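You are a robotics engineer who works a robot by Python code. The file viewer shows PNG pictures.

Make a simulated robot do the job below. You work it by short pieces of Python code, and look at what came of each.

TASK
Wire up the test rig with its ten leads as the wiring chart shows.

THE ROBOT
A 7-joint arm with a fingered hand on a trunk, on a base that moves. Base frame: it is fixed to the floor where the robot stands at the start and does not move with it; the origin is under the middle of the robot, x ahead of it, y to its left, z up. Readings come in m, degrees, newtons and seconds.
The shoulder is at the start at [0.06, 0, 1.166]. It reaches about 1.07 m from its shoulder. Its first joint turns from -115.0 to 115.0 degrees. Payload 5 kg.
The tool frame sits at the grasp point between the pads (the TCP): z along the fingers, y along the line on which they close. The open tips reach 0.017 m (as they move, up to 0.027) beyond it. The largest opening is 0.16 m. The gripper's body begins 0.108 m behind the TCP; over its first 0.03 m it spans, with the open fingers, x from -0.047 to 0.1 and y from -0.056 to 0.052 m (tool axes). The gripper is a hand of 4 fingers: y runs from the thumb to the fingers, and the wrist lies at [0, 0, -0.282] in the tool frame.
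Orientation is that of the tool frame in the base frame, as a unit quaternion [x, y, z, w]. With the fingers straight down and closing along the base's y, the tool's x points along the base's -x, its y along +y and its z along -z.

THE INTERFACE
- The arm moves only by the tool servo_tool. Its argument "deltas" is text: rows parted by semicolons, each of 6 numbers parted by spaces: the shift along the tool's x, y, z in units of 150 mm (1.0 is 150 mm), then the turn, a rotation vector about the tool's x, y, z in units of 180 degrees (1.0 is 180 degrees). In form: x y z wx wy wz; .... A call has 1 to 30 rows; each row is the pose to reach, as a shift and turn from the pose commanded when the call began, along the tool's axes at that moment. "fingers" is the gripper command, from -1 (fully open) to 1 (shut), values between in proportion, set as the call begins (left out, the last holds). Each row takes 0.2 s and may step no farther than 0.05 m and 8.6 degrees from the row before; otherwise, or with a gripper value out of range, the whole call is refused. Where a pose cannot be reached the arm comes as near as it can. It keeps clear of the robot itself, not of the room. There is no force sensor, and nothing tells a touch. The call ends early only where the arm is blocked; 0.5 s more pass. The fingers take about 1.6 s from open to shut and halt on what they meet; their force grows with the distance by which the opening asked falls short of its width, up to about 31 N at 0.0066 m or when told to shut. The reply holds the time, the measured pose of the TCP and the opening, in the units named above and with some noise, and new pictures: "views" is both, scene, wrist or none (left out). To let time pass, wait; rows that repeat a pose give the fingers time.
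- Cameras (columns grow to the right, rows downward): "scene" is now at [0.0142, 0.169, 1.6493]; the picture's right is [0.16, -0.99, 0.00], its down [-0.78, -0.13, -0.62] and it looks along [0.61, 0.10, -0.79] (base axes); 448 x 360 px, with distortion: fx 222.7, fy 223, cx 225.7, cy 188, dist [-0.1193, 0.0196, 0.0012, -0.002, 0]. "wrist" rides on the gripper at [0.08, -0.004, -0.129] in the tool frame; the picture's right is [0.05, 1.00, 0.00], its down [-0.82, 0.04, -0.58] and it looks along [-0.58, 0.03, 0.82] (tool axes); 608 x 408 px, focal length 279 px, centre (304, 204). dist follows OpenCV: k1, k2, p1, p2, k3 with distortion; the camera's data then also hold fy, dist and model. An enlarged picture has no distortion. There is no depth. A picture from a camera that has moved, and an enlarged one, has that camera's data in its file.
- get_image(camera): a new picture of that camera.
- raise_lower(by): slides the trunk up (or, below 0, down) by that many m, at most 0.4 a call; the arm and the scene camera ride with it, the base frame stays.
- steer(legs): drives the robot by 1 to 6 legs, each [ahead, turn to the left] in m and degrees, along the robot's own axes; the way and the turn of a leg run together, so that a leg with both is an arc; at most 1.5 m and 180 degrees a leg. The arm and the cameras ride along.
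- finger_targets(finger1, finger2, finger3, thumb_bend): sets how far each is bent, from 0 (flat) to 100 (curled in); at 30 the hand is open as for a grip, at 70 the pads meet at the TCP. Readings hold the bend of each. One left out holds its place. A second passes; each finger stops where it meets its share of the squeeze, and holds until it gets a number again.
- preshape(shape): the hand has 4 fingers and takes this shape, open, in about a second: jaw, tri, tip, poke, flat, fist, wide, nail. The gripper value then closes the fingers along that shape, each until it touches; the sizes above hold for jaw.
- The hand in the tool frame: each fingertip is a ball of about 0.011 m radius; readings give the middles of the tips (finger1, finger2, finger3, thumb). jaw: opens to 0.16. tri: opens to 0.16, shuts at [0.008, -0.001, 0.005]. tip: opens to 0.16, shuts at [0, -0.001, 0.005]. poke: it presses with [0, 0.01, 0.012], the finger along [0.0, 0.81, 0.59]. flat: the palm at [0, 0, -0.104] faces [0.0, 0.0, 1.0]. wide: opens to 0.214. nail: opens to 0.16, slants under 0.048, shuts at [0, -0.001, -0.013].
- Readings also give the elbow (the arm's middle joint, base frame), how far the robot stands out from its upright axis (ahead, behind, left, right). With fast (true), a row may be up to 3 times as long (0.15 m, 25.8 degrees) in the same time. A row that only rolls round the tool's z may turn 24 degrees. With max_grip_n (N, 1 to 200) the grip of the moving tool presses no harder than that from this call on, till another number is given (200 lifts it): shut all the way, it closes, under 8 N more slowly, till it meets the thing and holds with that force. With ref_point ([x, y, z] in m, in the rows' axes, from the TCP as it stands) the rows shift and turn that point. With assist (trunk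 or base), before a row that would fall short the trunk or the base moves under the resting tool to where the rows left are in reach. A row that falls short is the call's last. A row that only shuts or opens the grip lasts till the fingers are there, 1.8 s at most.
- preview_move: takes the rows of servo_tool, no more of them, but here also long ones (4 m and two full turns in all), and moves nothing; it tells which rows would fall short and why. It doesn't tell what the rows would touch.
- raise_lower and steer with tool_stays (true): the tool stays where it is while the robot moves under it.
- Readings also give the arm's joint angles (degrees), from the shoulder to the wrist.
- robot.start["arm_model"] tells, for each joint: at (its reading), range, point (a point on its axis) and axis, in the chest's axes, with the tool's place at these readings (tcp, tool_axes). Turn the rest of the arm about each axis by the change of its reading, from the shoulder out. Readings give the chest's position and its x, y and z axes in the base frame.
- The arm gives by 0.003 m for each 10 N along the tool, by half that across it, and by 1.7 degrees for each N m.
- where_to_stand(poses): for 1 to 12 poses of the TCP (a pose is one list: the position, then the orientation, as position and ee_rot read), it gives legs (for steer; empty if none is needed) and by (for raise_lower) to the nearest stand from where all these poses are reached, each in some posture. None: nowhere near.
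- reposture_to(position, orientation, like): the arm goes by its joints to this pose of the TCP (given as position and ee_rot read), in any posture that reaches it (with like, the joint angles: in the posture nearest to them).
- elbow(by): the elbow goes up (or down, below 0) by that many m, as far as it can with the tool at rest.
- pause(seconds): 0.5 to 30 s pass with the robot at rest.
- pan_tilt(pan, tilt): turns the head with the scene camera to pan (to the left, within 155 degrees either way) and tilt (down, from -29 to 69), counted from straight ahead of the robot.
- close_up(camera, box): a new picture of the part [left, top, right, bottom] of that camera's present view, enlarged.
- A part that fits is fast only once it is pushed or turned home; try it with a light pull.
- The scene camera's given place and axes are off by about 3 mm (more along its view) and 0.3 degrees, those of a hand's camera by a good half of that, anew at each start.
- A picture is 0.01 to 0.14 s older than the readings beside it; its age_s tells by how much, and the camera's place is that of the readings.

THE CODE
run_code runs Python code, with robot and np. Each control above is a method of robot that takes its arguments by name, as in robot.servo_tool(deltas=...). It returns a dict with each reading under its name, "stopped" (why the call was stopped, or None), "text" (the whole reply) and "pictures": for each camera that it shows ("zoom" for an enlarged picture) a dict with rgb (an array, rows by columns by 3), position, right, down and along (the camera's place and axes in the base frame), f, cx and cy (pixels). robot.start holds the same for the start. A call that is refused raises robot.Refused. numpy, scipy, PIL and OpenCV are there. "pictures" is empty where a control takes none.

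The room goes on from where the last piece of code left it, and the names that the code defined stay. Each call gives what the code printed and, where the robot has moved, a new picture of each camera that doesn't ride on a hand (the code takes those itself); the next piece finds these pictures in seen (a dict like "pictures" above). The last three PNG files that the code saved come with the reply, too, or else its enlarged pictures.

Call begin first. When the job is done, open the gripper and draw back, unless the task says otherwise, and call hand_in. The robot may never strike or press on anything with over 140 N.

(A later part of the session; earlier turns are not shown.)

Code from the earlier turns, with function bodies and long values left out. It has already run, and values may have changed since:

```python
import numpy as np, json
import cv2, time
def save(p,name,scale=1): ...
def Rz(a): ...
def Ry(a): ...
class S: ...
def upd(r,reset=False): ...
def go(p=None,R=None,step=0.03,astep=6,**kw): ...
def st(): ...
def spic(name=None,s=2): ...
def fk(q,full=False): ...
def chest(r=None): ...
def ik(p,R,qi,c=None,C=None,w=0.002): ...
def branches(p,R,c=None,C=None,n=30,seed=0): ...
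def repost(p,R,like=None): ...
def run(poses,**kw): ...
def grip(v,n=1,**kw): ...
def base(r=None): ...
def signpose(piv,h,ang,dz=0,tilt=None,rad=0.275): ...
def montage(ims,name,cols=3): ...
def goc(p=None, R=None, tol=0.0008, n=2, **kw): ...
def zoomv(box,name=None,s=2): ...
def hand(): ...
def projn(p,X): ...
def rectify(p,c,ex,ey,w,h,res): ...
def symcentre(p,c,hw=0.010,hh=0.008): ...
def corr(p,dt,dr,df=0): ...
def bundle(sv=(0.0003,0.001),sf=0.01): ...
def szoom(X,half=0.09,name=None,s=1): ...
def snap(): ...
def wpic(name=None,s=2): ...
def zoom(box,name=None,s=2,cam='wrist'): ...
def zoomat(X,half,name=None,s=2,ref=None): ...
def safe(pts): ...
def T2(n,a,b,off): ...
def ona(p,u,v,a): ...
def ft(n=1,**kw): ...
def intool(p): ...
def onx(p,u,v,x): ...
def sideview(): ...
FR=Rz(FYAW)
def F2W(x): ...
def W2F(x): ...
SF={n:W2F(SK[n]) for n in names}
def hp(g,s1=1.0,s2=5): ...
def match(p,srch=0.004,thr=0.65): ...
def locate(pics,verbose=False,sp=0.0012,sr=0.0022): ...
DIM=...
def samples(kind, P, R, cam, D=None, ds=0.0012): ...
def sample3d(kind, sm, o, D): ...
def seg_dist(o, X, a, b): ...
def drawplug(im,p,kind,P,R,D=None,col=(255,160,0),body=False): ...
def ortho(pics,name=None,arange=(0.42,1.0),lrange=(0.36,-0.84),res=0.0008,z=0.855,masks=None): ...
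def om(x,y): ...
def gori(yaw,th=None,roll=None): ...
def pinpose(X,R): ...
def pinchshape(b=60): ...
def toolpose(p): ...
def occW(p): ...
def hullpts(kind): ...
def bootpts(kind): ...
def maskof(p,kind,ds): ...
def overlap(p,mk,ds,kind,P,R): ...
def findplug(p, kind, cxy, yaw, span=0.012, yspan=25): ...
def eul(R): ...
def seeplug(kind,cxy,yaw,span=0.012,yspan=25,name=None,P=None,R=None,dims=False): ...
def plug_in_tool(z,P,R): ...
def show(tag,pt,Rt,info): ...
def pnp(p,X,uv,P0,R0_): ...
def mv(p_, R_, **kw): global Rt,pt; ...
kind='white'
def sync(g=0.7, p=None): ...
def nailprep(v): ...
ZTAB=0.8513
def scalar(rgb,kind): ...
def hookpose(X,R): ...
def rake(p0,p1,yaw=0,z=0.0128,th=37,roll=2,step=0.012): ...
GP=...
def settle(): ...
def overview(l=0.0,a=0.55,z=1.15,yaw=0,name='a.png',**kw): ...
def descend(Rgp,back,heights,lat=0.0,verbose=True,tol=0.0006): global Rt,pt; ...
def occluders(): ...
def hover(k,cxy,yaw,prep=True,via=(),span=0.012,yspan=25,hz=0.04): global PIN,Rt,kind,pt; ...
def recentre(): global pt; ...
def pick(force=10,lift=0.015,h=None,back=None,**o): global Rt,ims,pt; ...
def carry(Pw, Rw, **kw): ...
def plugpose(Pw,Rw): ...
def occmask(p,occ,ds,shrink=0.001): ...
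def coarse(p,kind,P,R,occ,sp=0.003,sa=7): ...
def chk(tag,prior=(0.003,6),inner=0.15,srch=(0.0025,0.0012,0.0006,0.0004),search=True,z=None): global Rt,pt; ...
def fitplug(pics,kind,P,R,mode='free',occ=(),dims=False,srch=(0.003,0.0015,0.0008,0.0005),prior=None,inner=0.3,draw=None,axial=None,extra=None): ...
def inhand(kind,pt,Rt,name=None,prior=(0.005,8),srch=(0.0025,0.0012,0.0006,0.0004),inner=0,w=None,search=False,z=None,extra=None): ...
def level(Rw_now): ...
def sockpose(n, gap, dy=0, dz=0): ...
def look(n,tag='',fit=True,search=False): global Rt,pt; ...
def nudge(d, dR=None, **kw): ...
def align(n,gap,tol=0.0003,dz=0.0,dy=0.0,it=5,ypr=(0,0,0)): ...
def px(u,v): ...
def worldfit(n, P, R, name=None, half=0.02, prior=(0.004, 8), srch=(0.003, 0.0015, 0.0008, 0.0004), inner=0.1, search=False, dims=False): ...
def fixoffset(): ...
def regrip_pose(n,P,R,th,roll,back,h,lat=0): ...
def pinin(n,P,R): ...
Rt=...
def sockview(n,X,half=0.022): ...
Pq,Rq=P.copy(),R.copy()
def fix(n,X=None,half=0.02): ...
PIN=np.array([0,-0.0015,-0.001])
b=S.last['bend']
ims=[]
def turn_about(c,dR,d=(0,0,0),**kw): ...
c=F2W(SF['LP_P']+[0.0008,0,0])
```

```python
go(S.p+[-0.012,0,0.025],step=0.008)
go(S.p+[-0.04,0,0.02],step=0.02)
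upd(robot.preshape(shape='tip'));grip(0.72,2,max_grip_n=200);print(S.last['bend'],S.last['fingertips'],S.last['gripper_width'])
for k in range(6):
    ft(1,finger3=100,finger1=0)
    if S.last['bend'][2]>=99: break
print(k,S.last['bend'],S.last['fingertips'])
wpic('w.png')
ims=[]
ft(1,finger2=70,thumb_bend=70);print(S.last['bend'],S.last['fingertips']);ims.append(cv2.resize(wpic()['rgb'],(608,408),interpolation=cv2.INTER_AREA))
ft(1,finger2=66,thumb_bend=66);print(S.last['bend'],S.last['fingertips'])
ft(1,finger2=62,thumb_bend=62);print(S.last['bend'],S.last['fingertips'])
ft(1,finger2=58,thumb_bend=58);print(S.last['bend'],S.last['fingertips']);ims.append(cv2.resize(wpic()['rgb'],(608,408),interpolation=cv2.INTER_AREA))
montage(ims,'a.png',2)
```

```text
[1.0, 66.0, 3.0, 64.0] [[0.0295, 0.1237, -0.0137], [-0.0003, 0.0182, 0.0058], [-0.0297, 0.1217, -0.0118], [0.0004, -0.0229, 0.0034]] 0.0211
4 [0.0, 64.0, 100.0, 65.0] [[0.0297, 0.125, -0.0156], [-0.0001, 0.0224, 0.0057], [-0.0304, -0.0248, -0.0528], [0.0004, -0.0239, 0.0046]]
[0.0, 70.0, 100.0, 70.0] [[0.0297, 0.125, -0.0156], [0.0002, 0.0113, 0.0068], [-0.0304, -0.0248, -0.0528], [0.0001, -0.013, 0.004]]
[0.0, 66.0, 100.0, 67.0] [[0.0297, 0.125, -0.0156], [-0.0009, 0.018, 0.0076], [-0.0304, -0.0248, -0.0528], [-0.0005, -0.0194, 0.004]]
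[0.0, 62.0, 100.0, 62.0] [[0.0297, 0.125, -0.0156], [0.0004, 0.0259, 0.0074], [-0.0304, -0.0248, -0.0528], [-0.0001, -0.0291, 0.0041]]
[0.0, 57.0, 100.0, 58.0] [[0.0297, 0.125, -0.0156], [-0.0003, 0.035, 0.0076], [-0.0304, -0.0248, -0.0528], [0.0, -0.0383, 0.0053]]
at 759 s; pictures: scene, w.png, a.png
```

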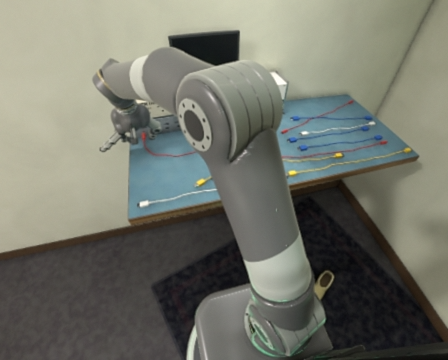

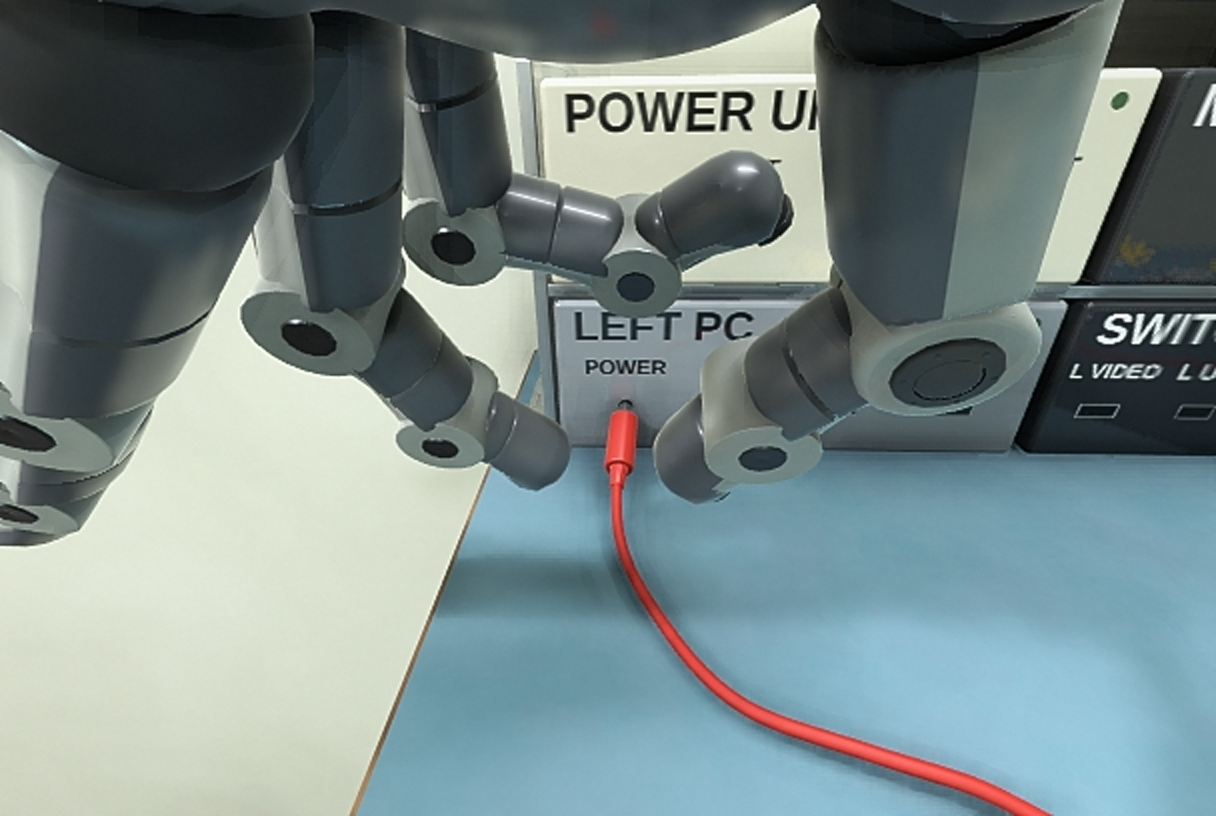

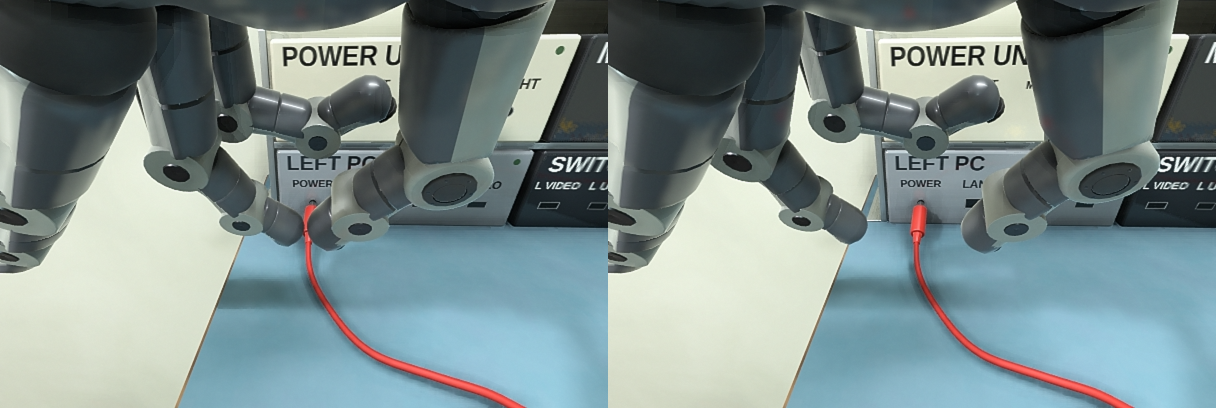

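```python
def hangfit(n,P,R,depth=0.0008,sig=0.0003,X=None,search=False,inner=0.1,srch=(0.003,0.0015,0.0008,0.0004)):
    Pw,Rw=F2W(SF[n]+P),FR@R
    N=fix(n,Pw-Rw@[DIM[kind]['L']/2-0.002,0,0] if X is None else X);z=S.z;dr=[]
    if search: Pw,Rw=coarse(z,kind,Pw,Rw,occW(z))
    Pw,Rw,info=fitplug([z],kind,Pw,Rw,occ=occW(z),srch=srch,inner=inner,prior=(0.004,8),draw=dr,axial=None if depth is None else (F2W(SF[n]),DIM[kind]['T']-depth,sig))
    S.dr=dr[0] if dr else z['rgb']
    P,R=W2F(Pw)-SF[n],FR.T@Rw
    print(n,'tip',((P+R@[DIM[kind]['T'],0,0])*1000).round(2),'ypr',eul(R).round(1),info,'N',N,'PIN in plug',pinin(n,P,R),'hand-cmd',(FR.T@(S.t-S.p)*1e3).round(1))
    return P,R
def occluders():
    f=np.array(S.last['fingertips'])
    if f[1][2]>0 and f[3][2]>-0.002:   # tip pinch
        return [(f[1],f[1]+[0,0.016,-0.020],0.0115),(f[3],f[3]+[0,-0.012,-0.016],0.0135)]
    return [(f[1],f[1]+[0,0.026,-0.008],0.0108),(f[3],f[3]+[0,-0.021,-0.007],0.0136),(f[1]+[0,-0.003,0.010],f[1]+[0,0,0.010],0.005),(f[3]+[0,0.005,0.012],f[3]+[0,0,0.012],0.005)]
ims=[]
ft(1,finger2=63,thumb_bend=64);print(S.last['fingertips'])
PIN=np.array([0,-0.0008,0.0055])
go(*regrip_pose('LP_P',Pq,Rq,29,4.5,0.006,0.020),step=0.01,astep=4)
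Pq,Rq=hangfit('LP_P',Pq,Rq);fixoffset();ims.append(S.dr)
go(*regrip_pose('LP_P',Pq,Rq,29,4.5,0.006,0.005),step=0.006)
Pq,Rq=hangfit('LP_P',Pq,Rq);fixoffset();ims.append(S.dr)
go(*regrip_pose('LP_P',Pq,Rq,29,4.5,0.006,0.0),step=0.004)
Pq,Rq=hangfit('LP_P',Pq,Rq);ims.append(S.dr)
montage(ims,'a.png',2);save(S.w,'w.png');st()
```

```text
[[0.0297, 0.125, -0.0156], [0.0004, 0.0243, 0.0074], [-0.0304, -0.0248, -0.0528], [-0.0002, -0.0256, 0.0047]]
LP_P tip [0.57 0.05 0.21] ypr [ -3.5 -17.5   0.1] {'n': 110, 'inl': 109, 'rms': 0.053} N 22 PIN in plug [-20.3  -1.7  21.7] hand-cmd [-0.4 -1.   1.1]
LP_P tip [ 0.61 -0.12  0.17] ypr [ -3.7 -17.5   0.2] {'n': 108, 'inl': 89, 'rms': 0.043} N 17 PIN in plug [-21.3   1.    4.5] hand-cmd [-0.   0.9 -0.7]
LP_P tip [ 0.58 -0.1   0.2 ] ypr [ -3.7 -17.5   0.2] {'n': 106, 'inl': 88, 'rms': 0.045} N 14 PIN in plug [-19.9   0.7   0.5] hand-cmd [0.9 0.7 0.8]
t 764.4 p [0.8195 0.2712 0.8689] err mm [ 2.  -0.2 -0.5] rot err [-0.22 -0.41  0.19] w 0.14 q [-35.8, 26.7, -10.3, 96.6, -53.1, 22.9, -24.0] trunk [-0.515, 0.475]
at 764 s; pictures: scene, a.png, w.png
```

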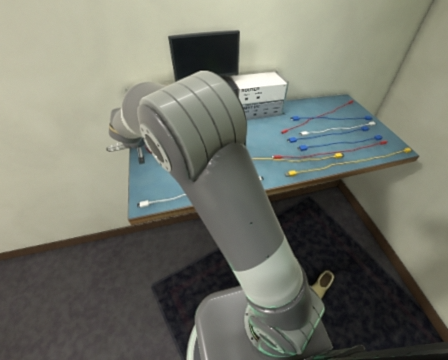

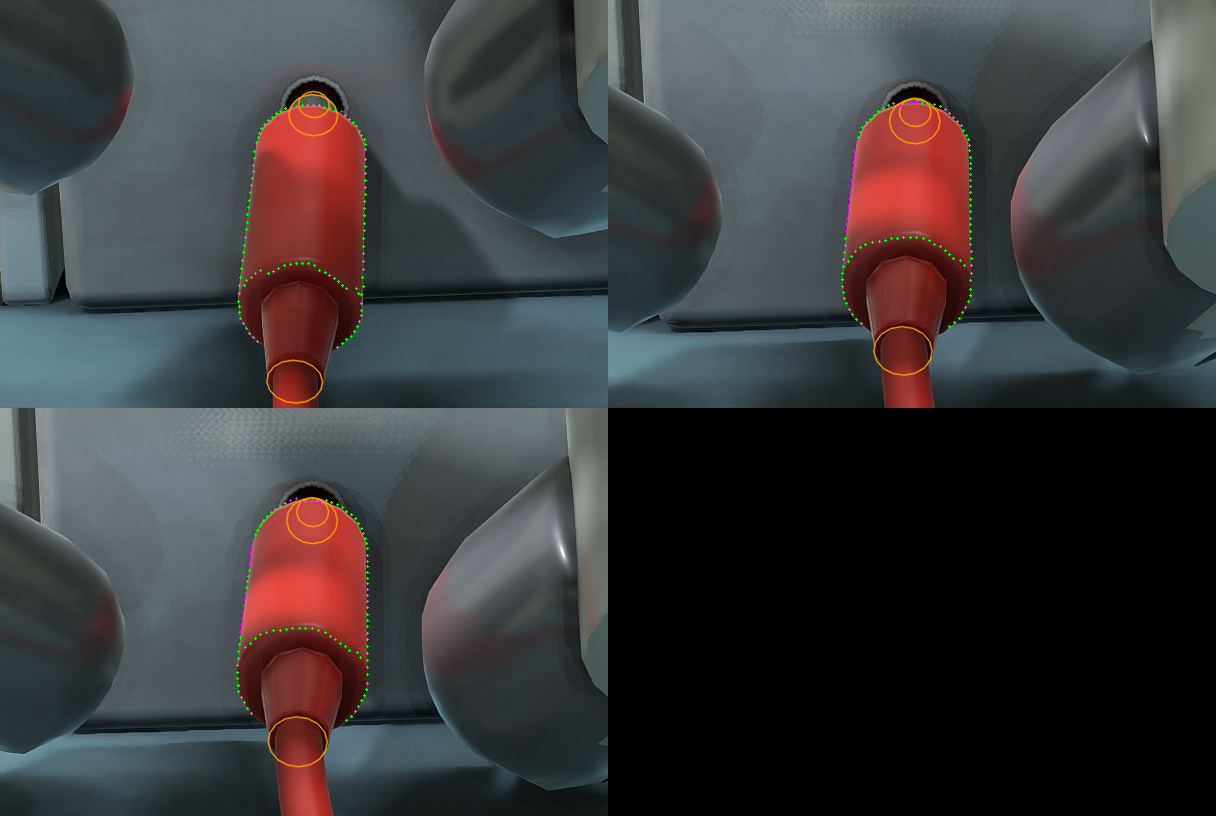

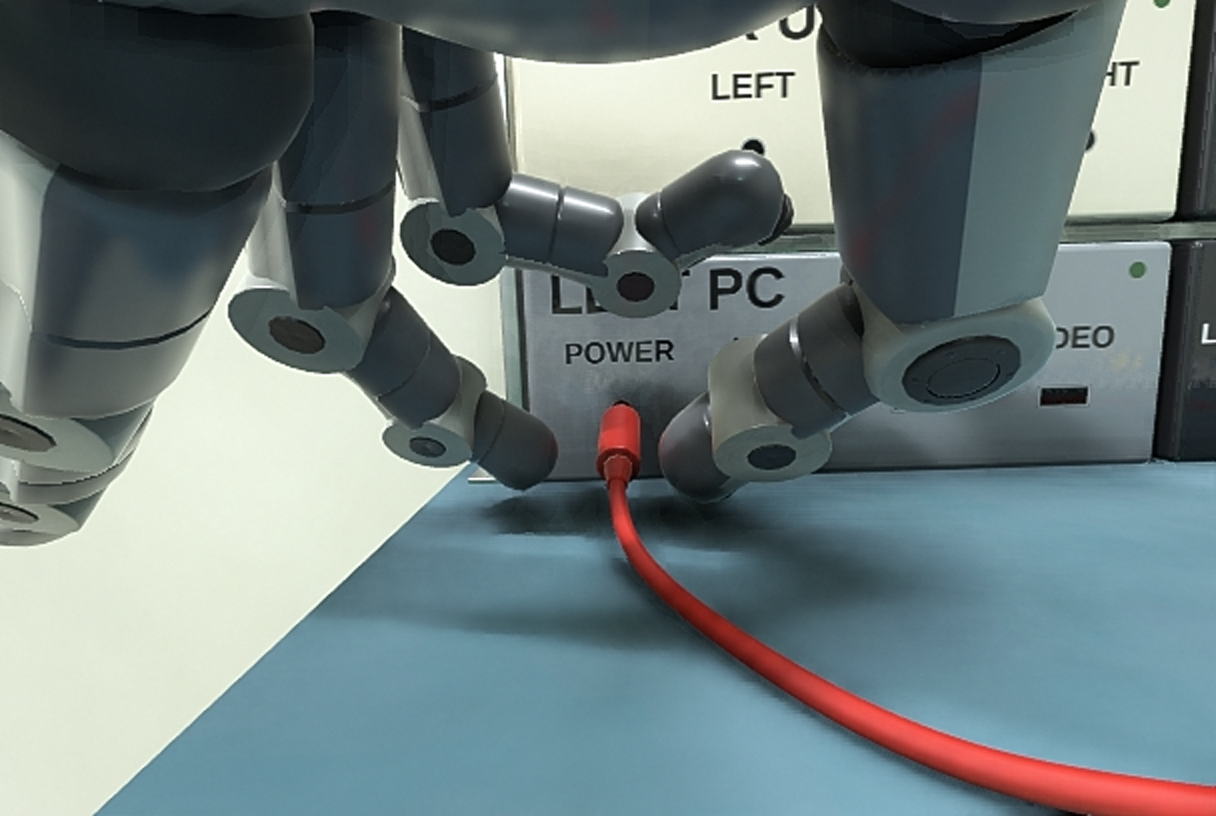

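```python
ims=[]
PIN=np.array([0,0.0008,0.0055])
fixoffset();go(*regrip_pose('LP_P',Pq,Rq,29,4.5,0.0065,0.0),step=0.004,max_grip_n=20)
Pq,Rq=hangfit('LP_P',Pq,Rq);ims.append(S.dr)
ft(1,finger2=66,thumb_bend=67);print(S.last['bend'],S.last['fingertips'][1::2])
Pq,Rq=hangfit('LP_P',Pq,Rq);ims.append(S.dr)
ft(1,finger2=72,thumb_bend=73);print(S.last['bend'],S.last['fingertips'][1::2])
Pq,Rq=hangfit('LP_P',Pq,Rq);ims.append(S.dr)
settle();print(S.last['bend'],S.last['fingertips'][1::2])
montage(ims,'a.png',2)
```

```text
LP_P tip [ 0.58 -0.04  0.17] ypr [ -3.5 -17.5   0.1] {'n': 106, 'inl': 85, 'rms': 0.048} N 13 PIN in plug [-21.1  -1.8   1.8] hand-cmd [-1.3 -1.7  1.6]
[0.0, 67.0, 100.0, 65.0] [[-0.0002, 0.0167, 0.0062], [-0.0002, -0.0239, 0.0058]]
fit: too few edges 7
LP_P tip [ 0.58 -0.04  0.17] ypr [ -3.5 -17.5   0.1] {'n': 0, 'rms': 9, 'inl': 0} N 17 PIN in plug [-20.5  -3.9   2.1] hand-cmd [-0.8 -3.8  2. ]
[0.0, 69.0, 100.0, 77.0] [[0.0003, 0.013, 0.0057], [0.0001, -0.0074, 0.0009]]
fit: too few edges 0
LP_P tip [ 0.58 -0.04  0.17] ypr [ -3.5 -17.5   0.1] {'n': 0, 'rms': 9, 'inl': 0} N 16 PIN in plug [-20.4  -1.5   0.7] hand-cmd [-0.2 -1.5  0.7]
[0.0, 69.0, 100.0, 38.0] [[0.0003, 0.013, 0.0057], [0.0001, -0.0074, 0.0009]]
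at 770 s; pictures: scene, a.png
```

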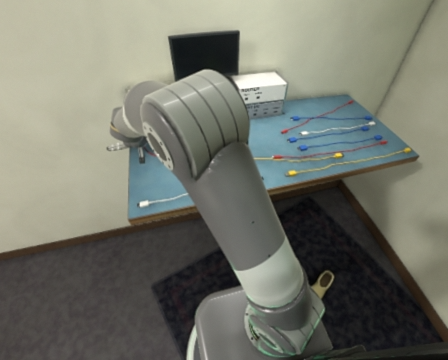

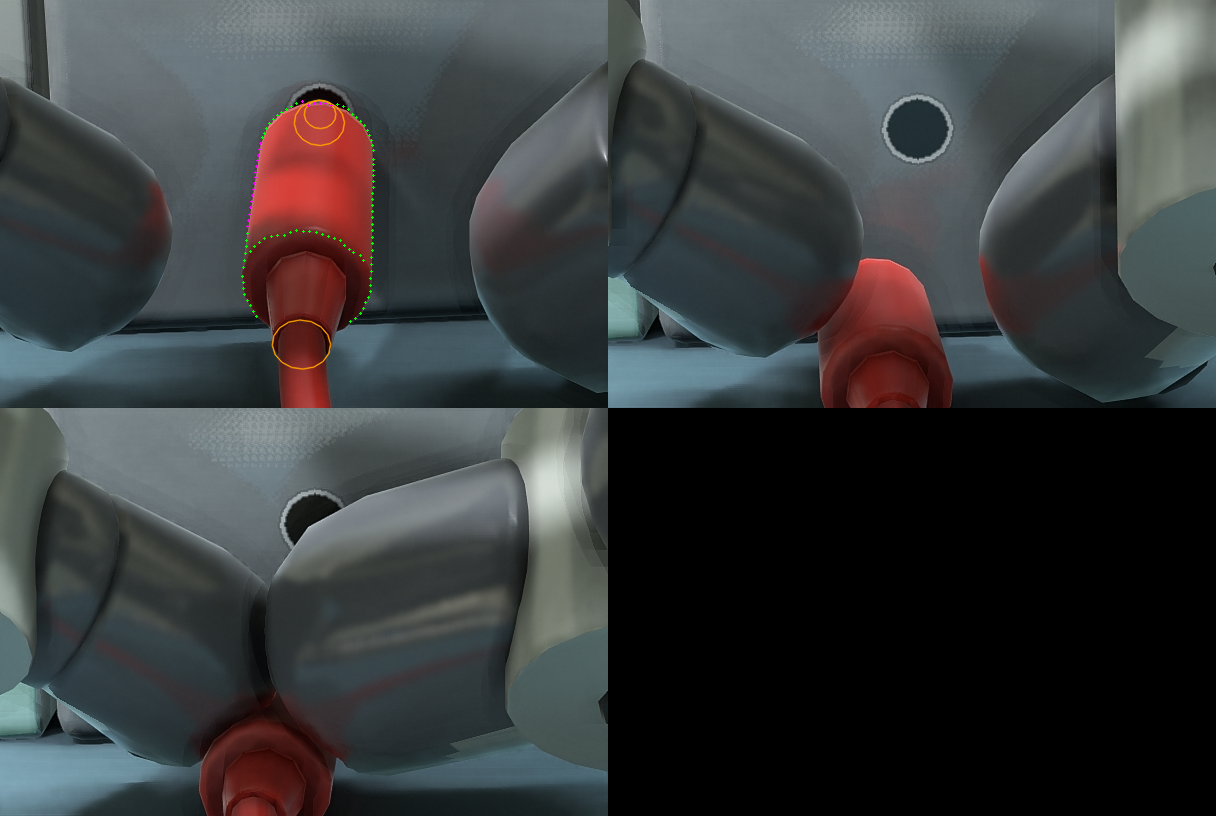

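```python
go(S.p+[-0.005,0,0.02],step=0.008)
ft(1,finger2=60,thumb_bend=60)
go(S.p+[-0.06,0,0.06],step=0.02)
nailprep(0.68)
w1=overview(0.05,0.55,1.15,name=None)
w2=overview(-0.45,0.55,1.15,name=None)
ortho([w1,w2],'a.png',z=ZTAB+0.005)
```

```text
prep 5 [0.0, 69.0, 100.0, 56.0] [[0.0303, 0.1264, -0.0165], [0.0001, 0.0221, -0.012], [-0.03, -0.0253, -0.0515], [0.0002, -0.0242, -0.0159]]
PREVIEW would fall short: row 1 (row 1: joint 7 at its end (1 is at the shoulder); short by 0.024 m and 0.0 degrees; another posture of the arm reaches the last pose; with assist the robot looks for a place from which the rows are in reach)
at 788 s; pictures: scene, a.png
```

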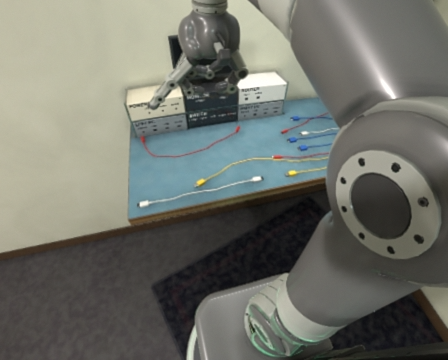

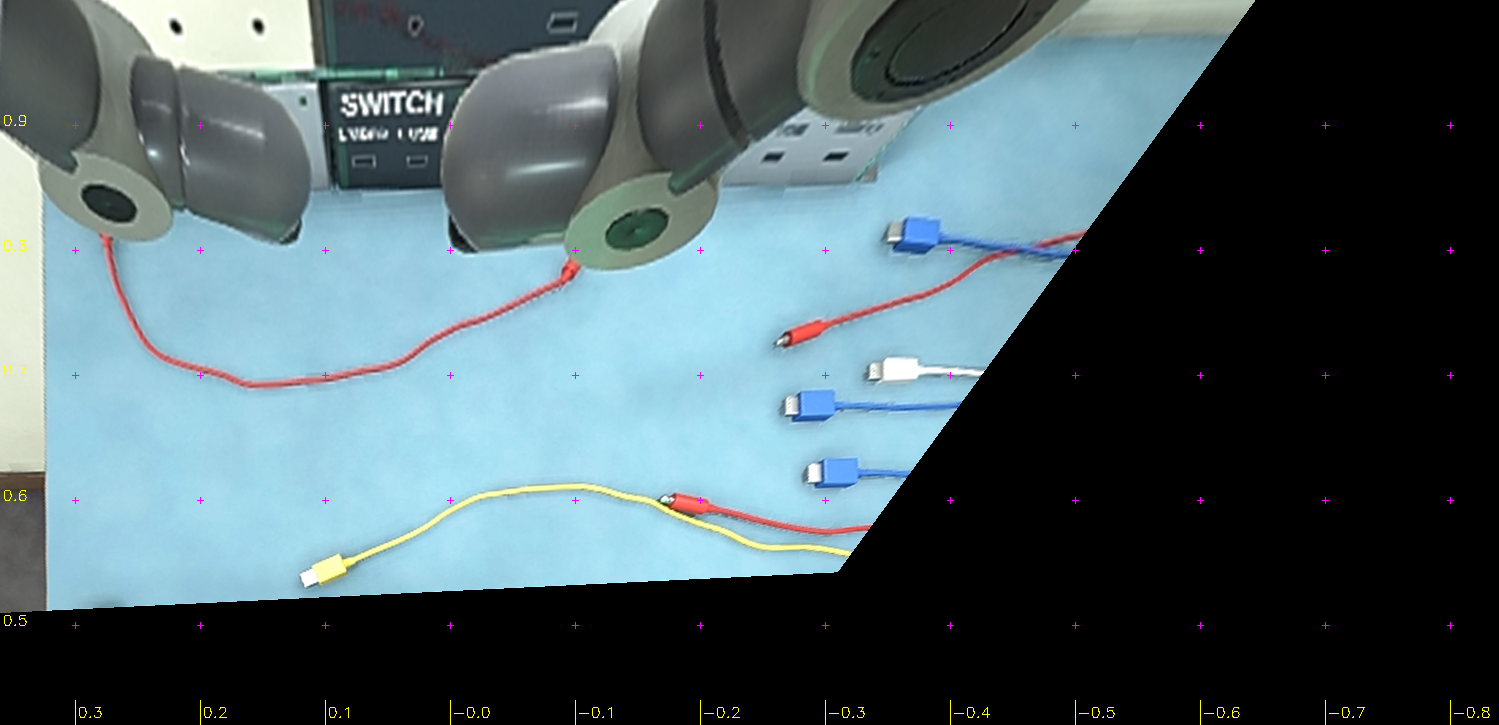

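```python
w2=overview(-0.45,0.62,1.15,yaw=-60,name=None)
st()
ortho([w2],'a.png',z=ZTAB+0.005,lrange=(-0.1,-0.85),res=0.0006);save(w2,'w.png')
```

```text
PREVIEW would fall short: row 1 (row 1: the arm is stretched; short by 0.03 m and 4.0 degrees; the last pose is in reach with the trunk moved by 0.15 m; with assist the robot looks for a place from which the rows are in reach)
t 788.1 p [0.5504 0.0487 1.1467] err mm [-0.3 -0.2  0.1] rot err [-0.05  0.01 -0.06] w 0.1393 q [-19.5, -6.1, -11.1, 84.0, -38.1, 109.8, -116.8] trunk [-0.515, 0.475]
at 788 s; pictures: scene, a.png, w.png
```

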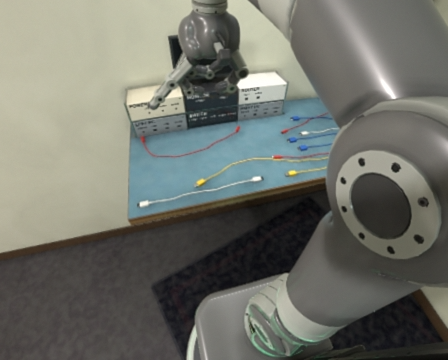

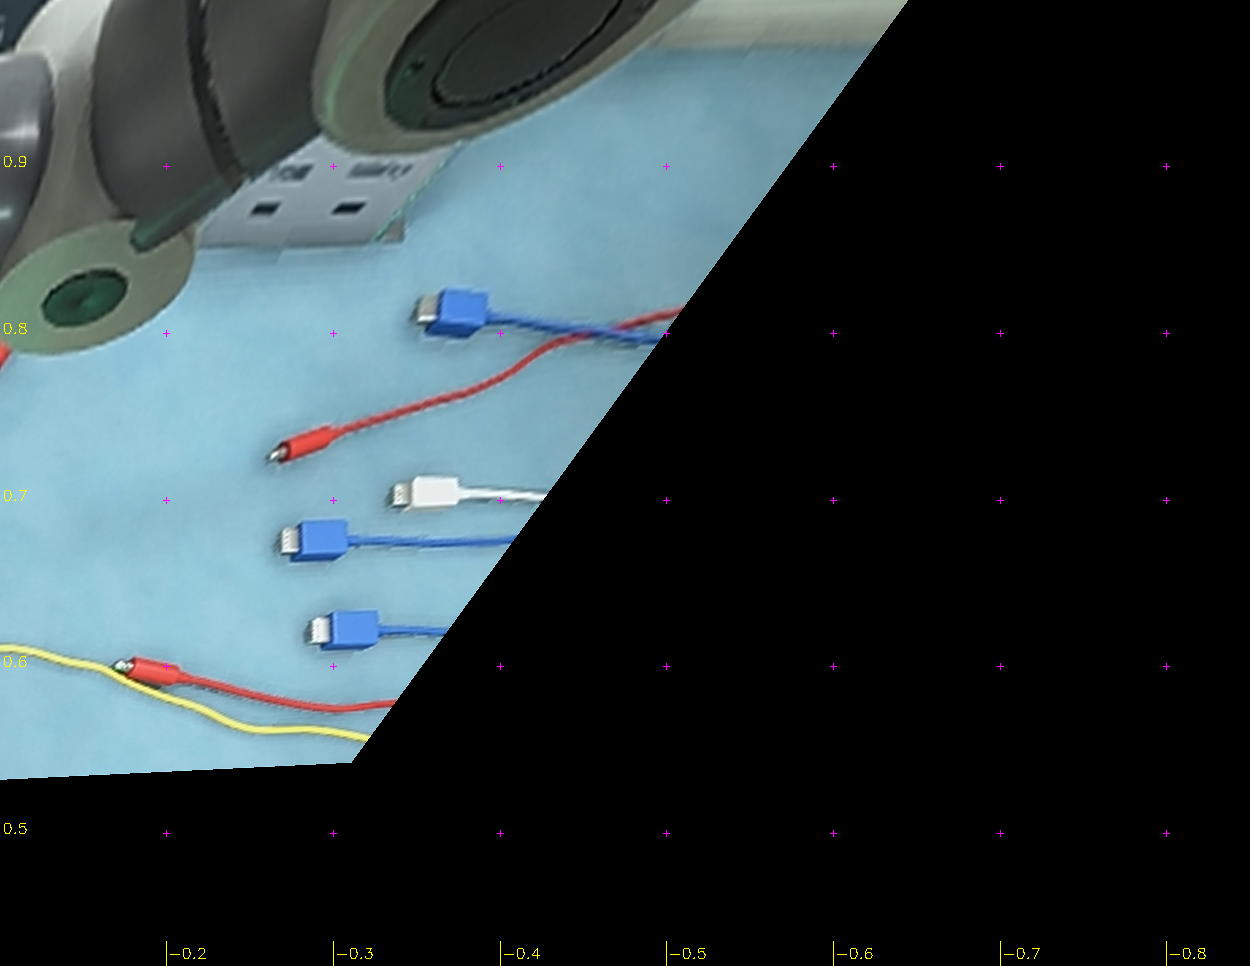

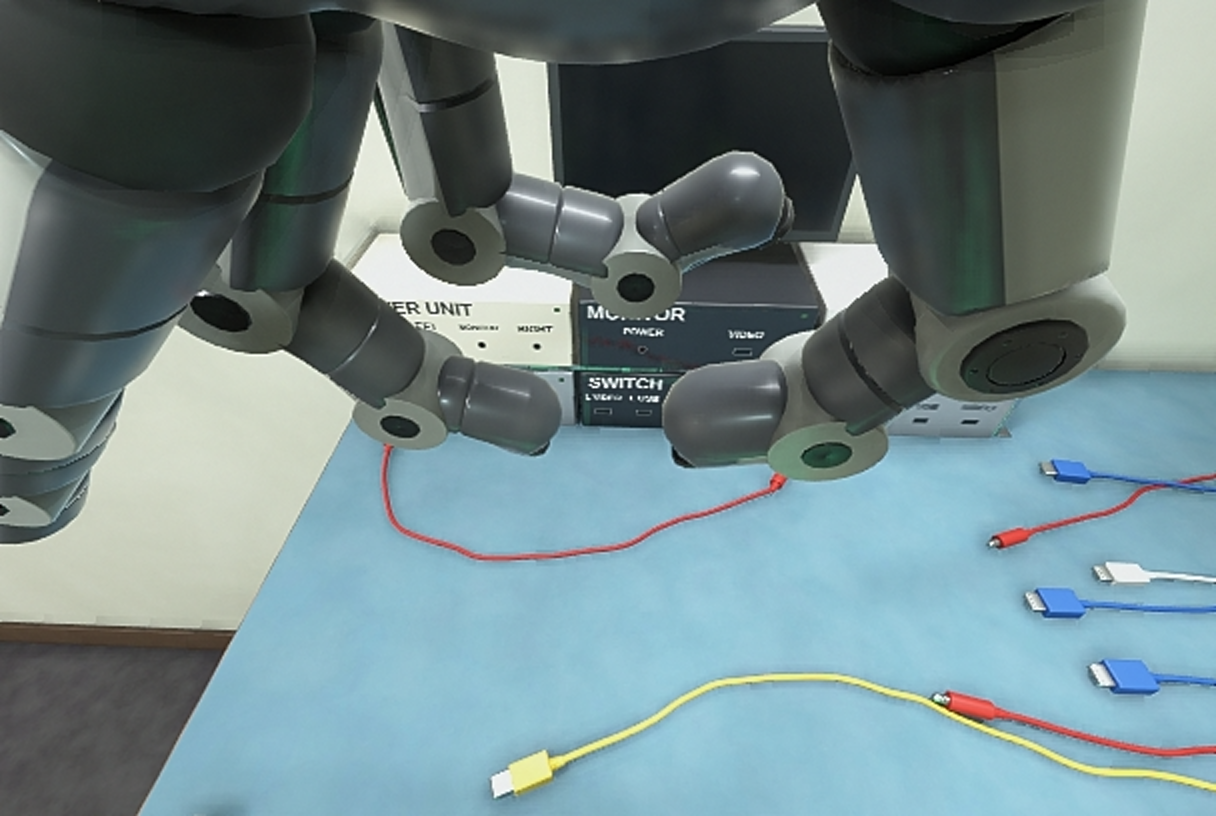

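```python
S.axial=None
ok=hover('blue',(0.679,-0.655),-90,prep=False,via=[(np.array([0.6,-0.25,1.02]),gori(-45,28,2)),(np.array([0.67,-0.58,0.97]),gori(-88,31,4))])
if ok: save(S.w,'w.png');save(S.dr,'a.png',2);st()
```

```text
plug at [ 0.6798 -0.6662  0.8546] ypr [-89.3  -0.    0. ] {'n': 132, 'inl': 126, 'rms': 0.031} q [33.7, 59.0, -33.7, 33.4, -10.8, 77.6, -68.6]
t 794.6 p [ 0.6785 -0.6494  0.8921] err mm [ 1.7 -0.3  0.4] rot err [ 0.01 -0.01  0.05] w 0.1394 q [33.7, 59.0, -33.7, 33.4, -10.8, 77.6, -68.6] trunk [-0.515, 0.475]
at 795 s; pictures: scene, w.png, a.png
```

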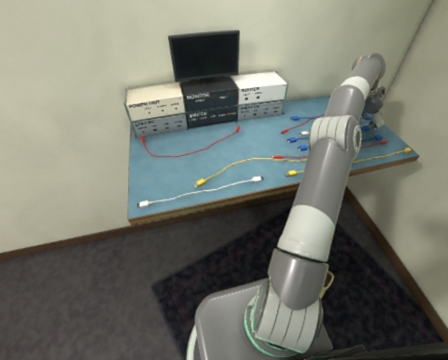

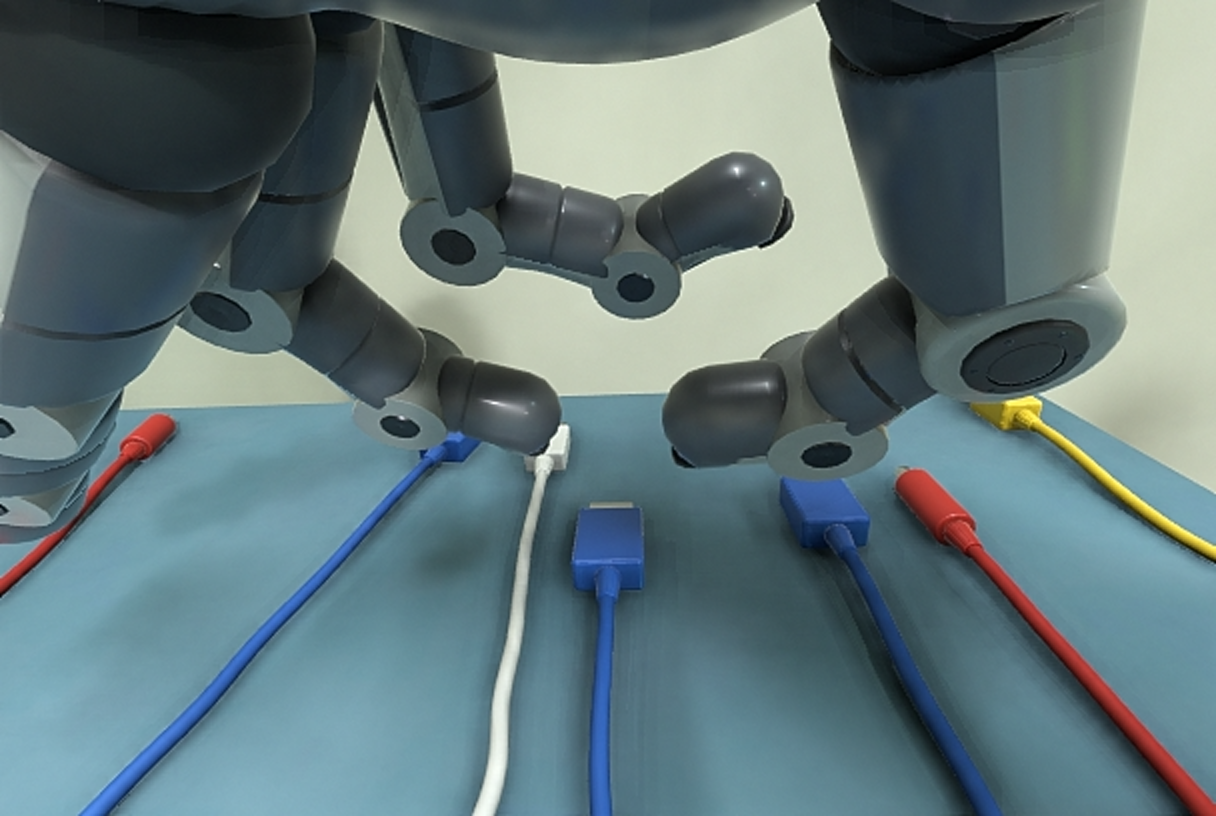

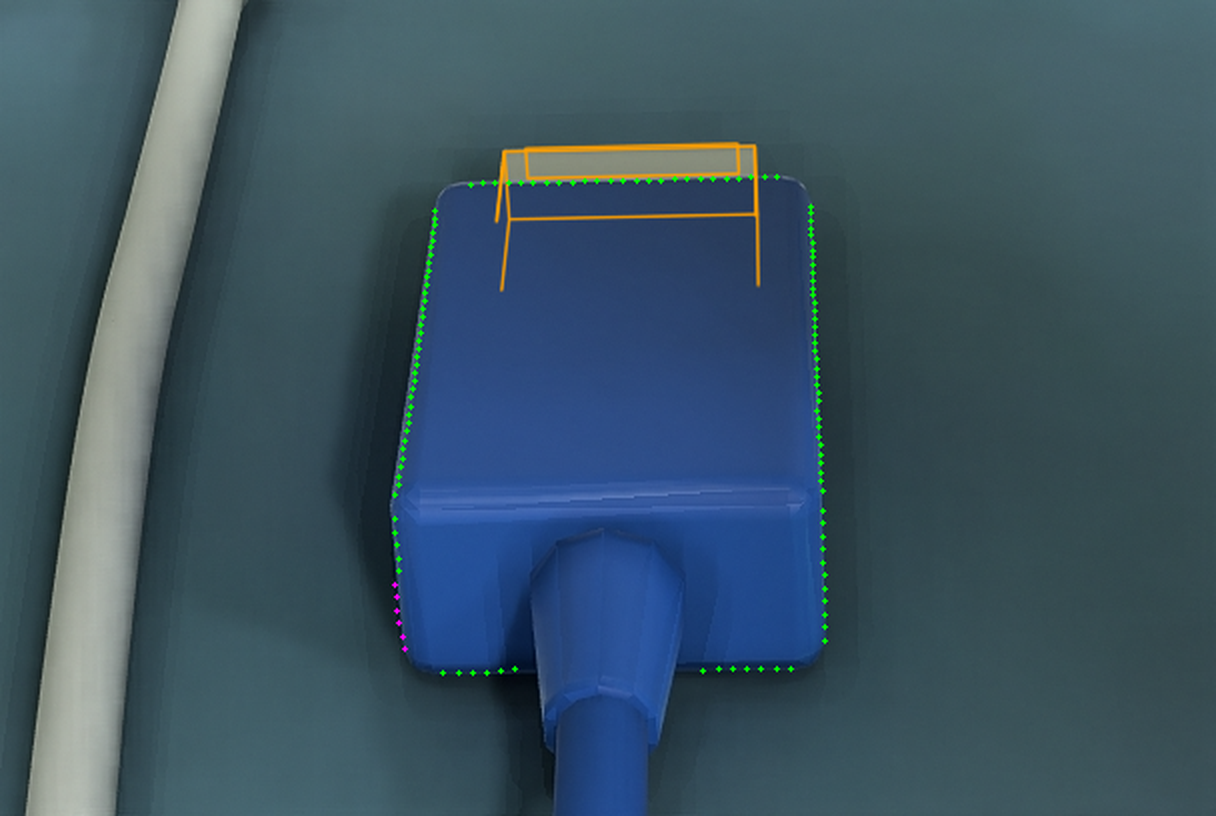

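```python
pick(force=15)
```

```text
h 0.012 PIN in plug [-19.3  -0.3  12.5] read err [ 0.7 -0.1  2.4] axis z mm 4.3 5.1 125 / 132
h 0.0028 PIN in plug [-19.   -0.2   2.6] read err [1.7 0.9 0.6] axis z mm 4.4 3.5 117 / 125
h 0.0016 PIN in plug [-18.8  -0.2   1. ] read err [ 1.1 -1.2  0.5] axis z mm 5.0 4.0 105 / 110
h 0.0016 PIN in plug [-19.4   0.2   1.7] read err [1.6 0.3 1.7] axis z mm 5.4 5.1 124 / 133
[-0.0001, 0.0293, -0.01] [0.0003, -0.0067, -0.0131]
shut tool [-12.9  14.9  18.7] ypr [-93.4  11.8  -7.4] f [-29.1  12.3  14.9] th [-30.2 -23.4  11. ] {'n': 63, 'inl': 50, 'rms': 0.036}
[[0.0303, 0.1264, -0.0165], [-0.0006, 0.0321, -0.0078], [-0.03, -0.0253, -0.0515], [-0.0003, 0.0001, -0.0158]]
lift tool [-13.8  21.5  28. ] ypr [-84.7  19.3 -14.8] f [-35.5   7.2  16. ] th [-43.5 -24.1   9.4] {'n': 52, 'inl': 16, 'rms': 0.067}
wait tool [-13.8  24.2  31.6] ypr [-79.2  22.9 -13.7] f [-38.5   7.6  15.9] th [-50.2 -22.8   9.3] {'n': 80, 'inl': 59, 'rms': 0.024}
at 805 s; pictures: scene, a.png
```

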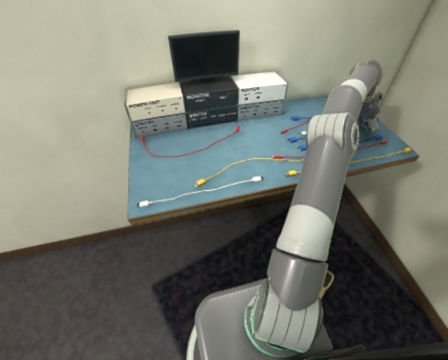

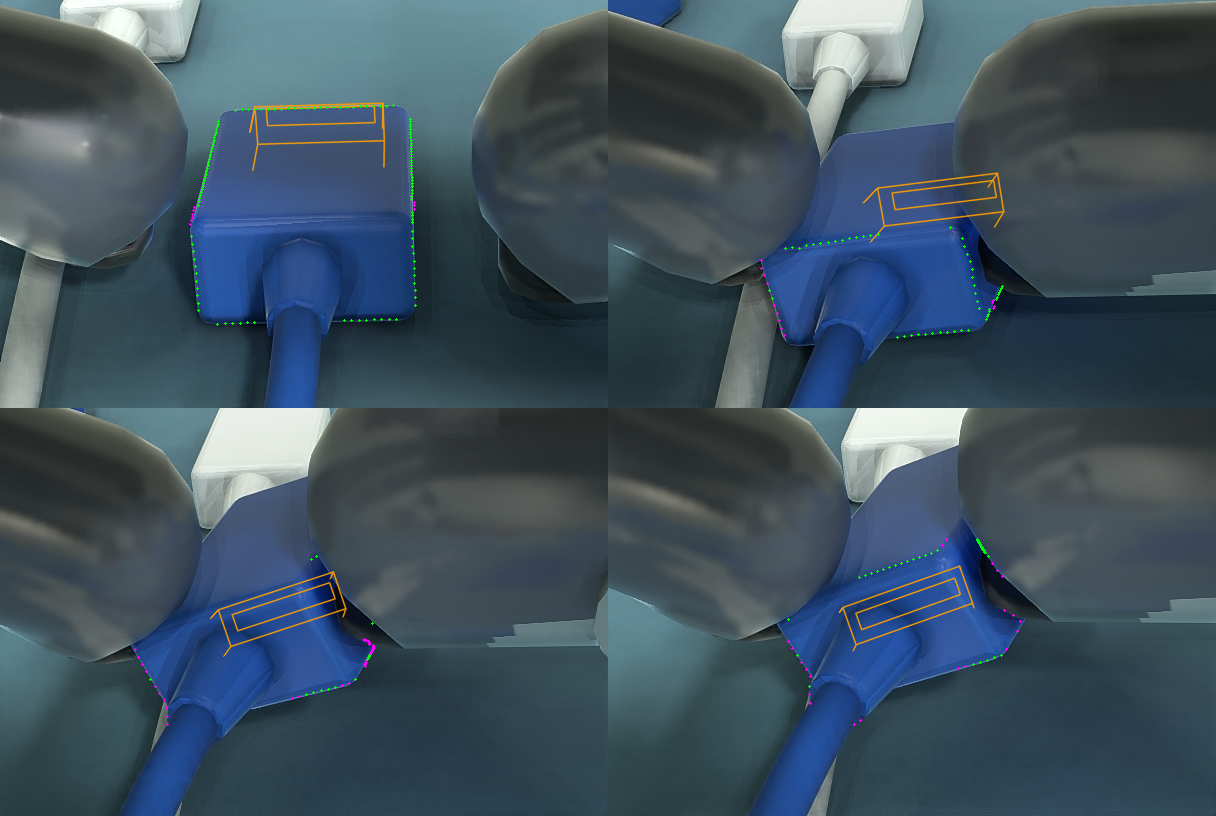

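```python
go(S.p+[-0.016,0,-0.013],step=0.005)
ft(1,thumb_bend=58)
go(S.p+[0.004,0,0.03],step=0.01)
nailprep(0.68)
ok=hover('blue',(0.68,-0.655),-95,prep=False)
if ok: save(S.w,'w.png');save(S.dr,'a.png',1);st()
```

```text
prep 5 [0.0, 69.0, 100.0, 54.0] [[0.0304, 0.1262, -0.0174], [0.0006, 0.0239, -0.012], [-0.0296, -0.0253, -0.0525], [0.0001, -0.0259, -0.0136]]
plug at [ 0.6745 -0.6637  0.8552] ypr [-1.033e+02  5.000e-01 -1.000e-01] {'n': 132, 'inl': 128, 'rms': 0.029} q [33.1, 61.3, -37.2, 30.2, -10.9, 81.6, -64.6]
t 820.0 p [ 0.6759 -0.6467  0.8889] err mm [0.7 0.2 0.2] rot err [0.02 0.02 0.05] w 0.1401 q [33.1, 61.3, -37.2, 30.2, -10.9, 81.6, -64.6] trunk [-0.515, 0.475]
at 820 s; pictures: scene, w.png, a.png
```

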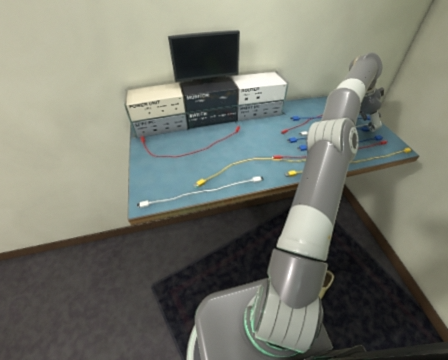

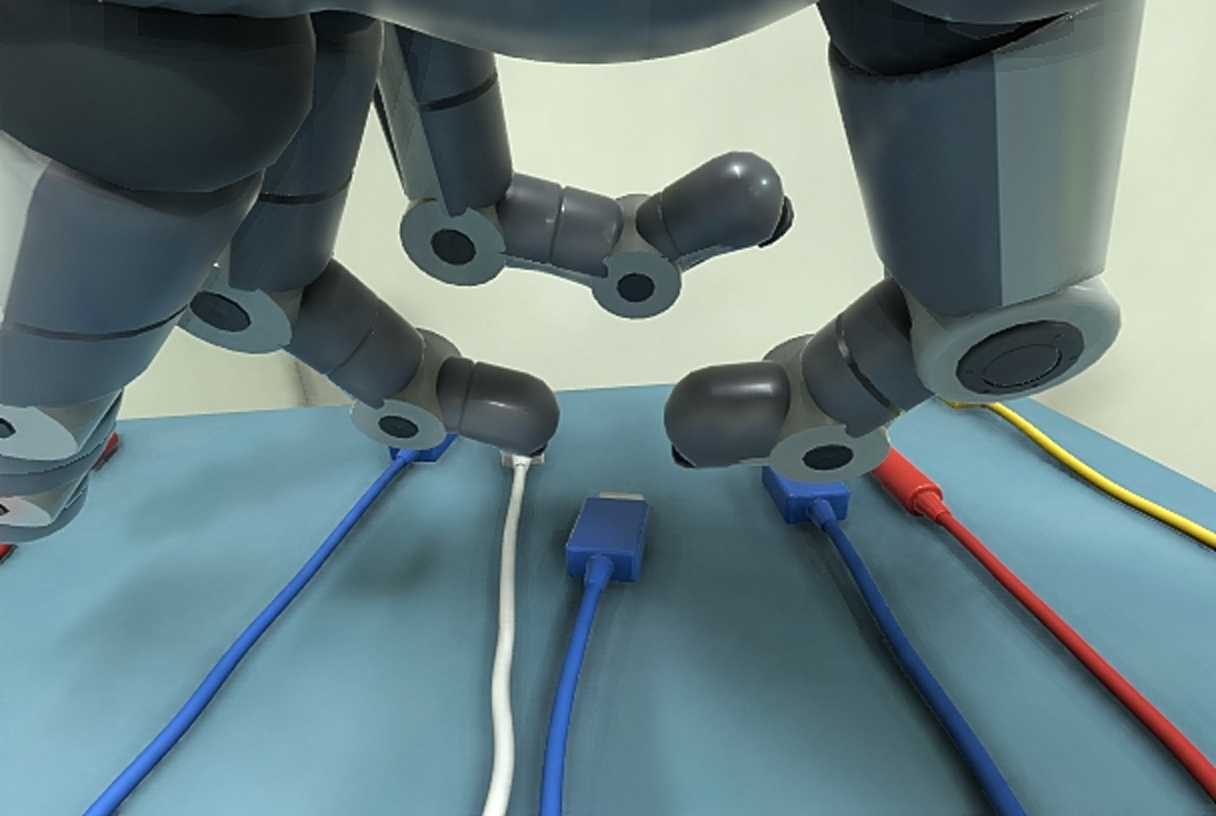

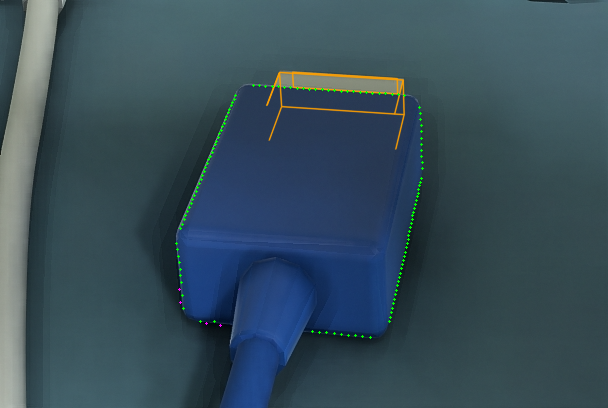

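```python
ims=[];g=GP['blue']
Rgp=gori(eul(S.R@Rt)[0],31,4.5)
descend(Rgp,0.008,(0.012,0.003,0.002));ims.append(S.dr)
run([(S.p,S.R)],max_grip_n=10)
for tb in (62,66,70):
    ft(1,thumb_bend=tb);settle();print(tb,S.last['bend'],S.last['fingertips'][1::2]);chk('t%d'%tb,search=True,prior=(0.003,4))
montage(ims,'a.png',2)
```

```text
h 0.012 PIN in plug [-18.8  -0.6  12. ] read err [-0.1 -0.8 -0.1] axis z mm 5.3 3.8 126 / 133
h 0.003 PIN in plug [-19.5   0.8   3.2] read err [ 0.8 -0.2  0.5] axis z mm 3.4 4.1 118 / 132
h 0.002 PIN in plug [-19.8   0.7   3.3] read err [ 1.6 -0.1  1.8] axis z mm 3.4 4.1 118 / 132
h 0.002 PIN in plug [-18.4  -0.1   1. ] read err [ 1.5 -0.4  1.1] axis z mm 4.9 4.4 100 / 111
h 0.002 PIN in plug [-19.8   0.1   2.2] read err [0.5 0.2 1.9] axis z mm 5.2 5.0 117 / 132
62 [0.0, 69.0, 100.0, 63.0] [[0.0006, 0.0239, -0.012], [0.0001, -0.0169, -0.0119]]
t62 tool [-16.9   6.3  12.7] ypr [-102.3   -1.1    0.9] f [-27.2  17.3  13.8] th [-27.5 -23.5  11.4] {'n': 112, 'inl': 105, 'rms': 0.051}
66 [0.0, 66.0, 100.0, 68.0] [[-0.0001, 0.0283, -0.0099], [-0.0002, -0.0071, -0.0112]]
t66 tool [-17.   12.   15.2] ypr [-105.1   -1.6   -0.5] f [-27.5  14.2  15. ] th [-27.  -21.1  13.1] {'n': 81, 'inl': 75, 'rms': 0.034}
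70 [0.0, 65.0, 100.0, 70.0] [[0.0001, 0.0291, -0.0094], [0.0001, -0.0045, -0.0069]]
t70 tool [-15.9  12.6  16.6] ypr [-106.5   -0.7   -0.9] f [-27.7  13.6  15.9] th [-24.6 -19.5  10.6] {'n': 66, 'inl': 63, 'rms': 0.039}
at 832 s; pictures: scene, a.png
```

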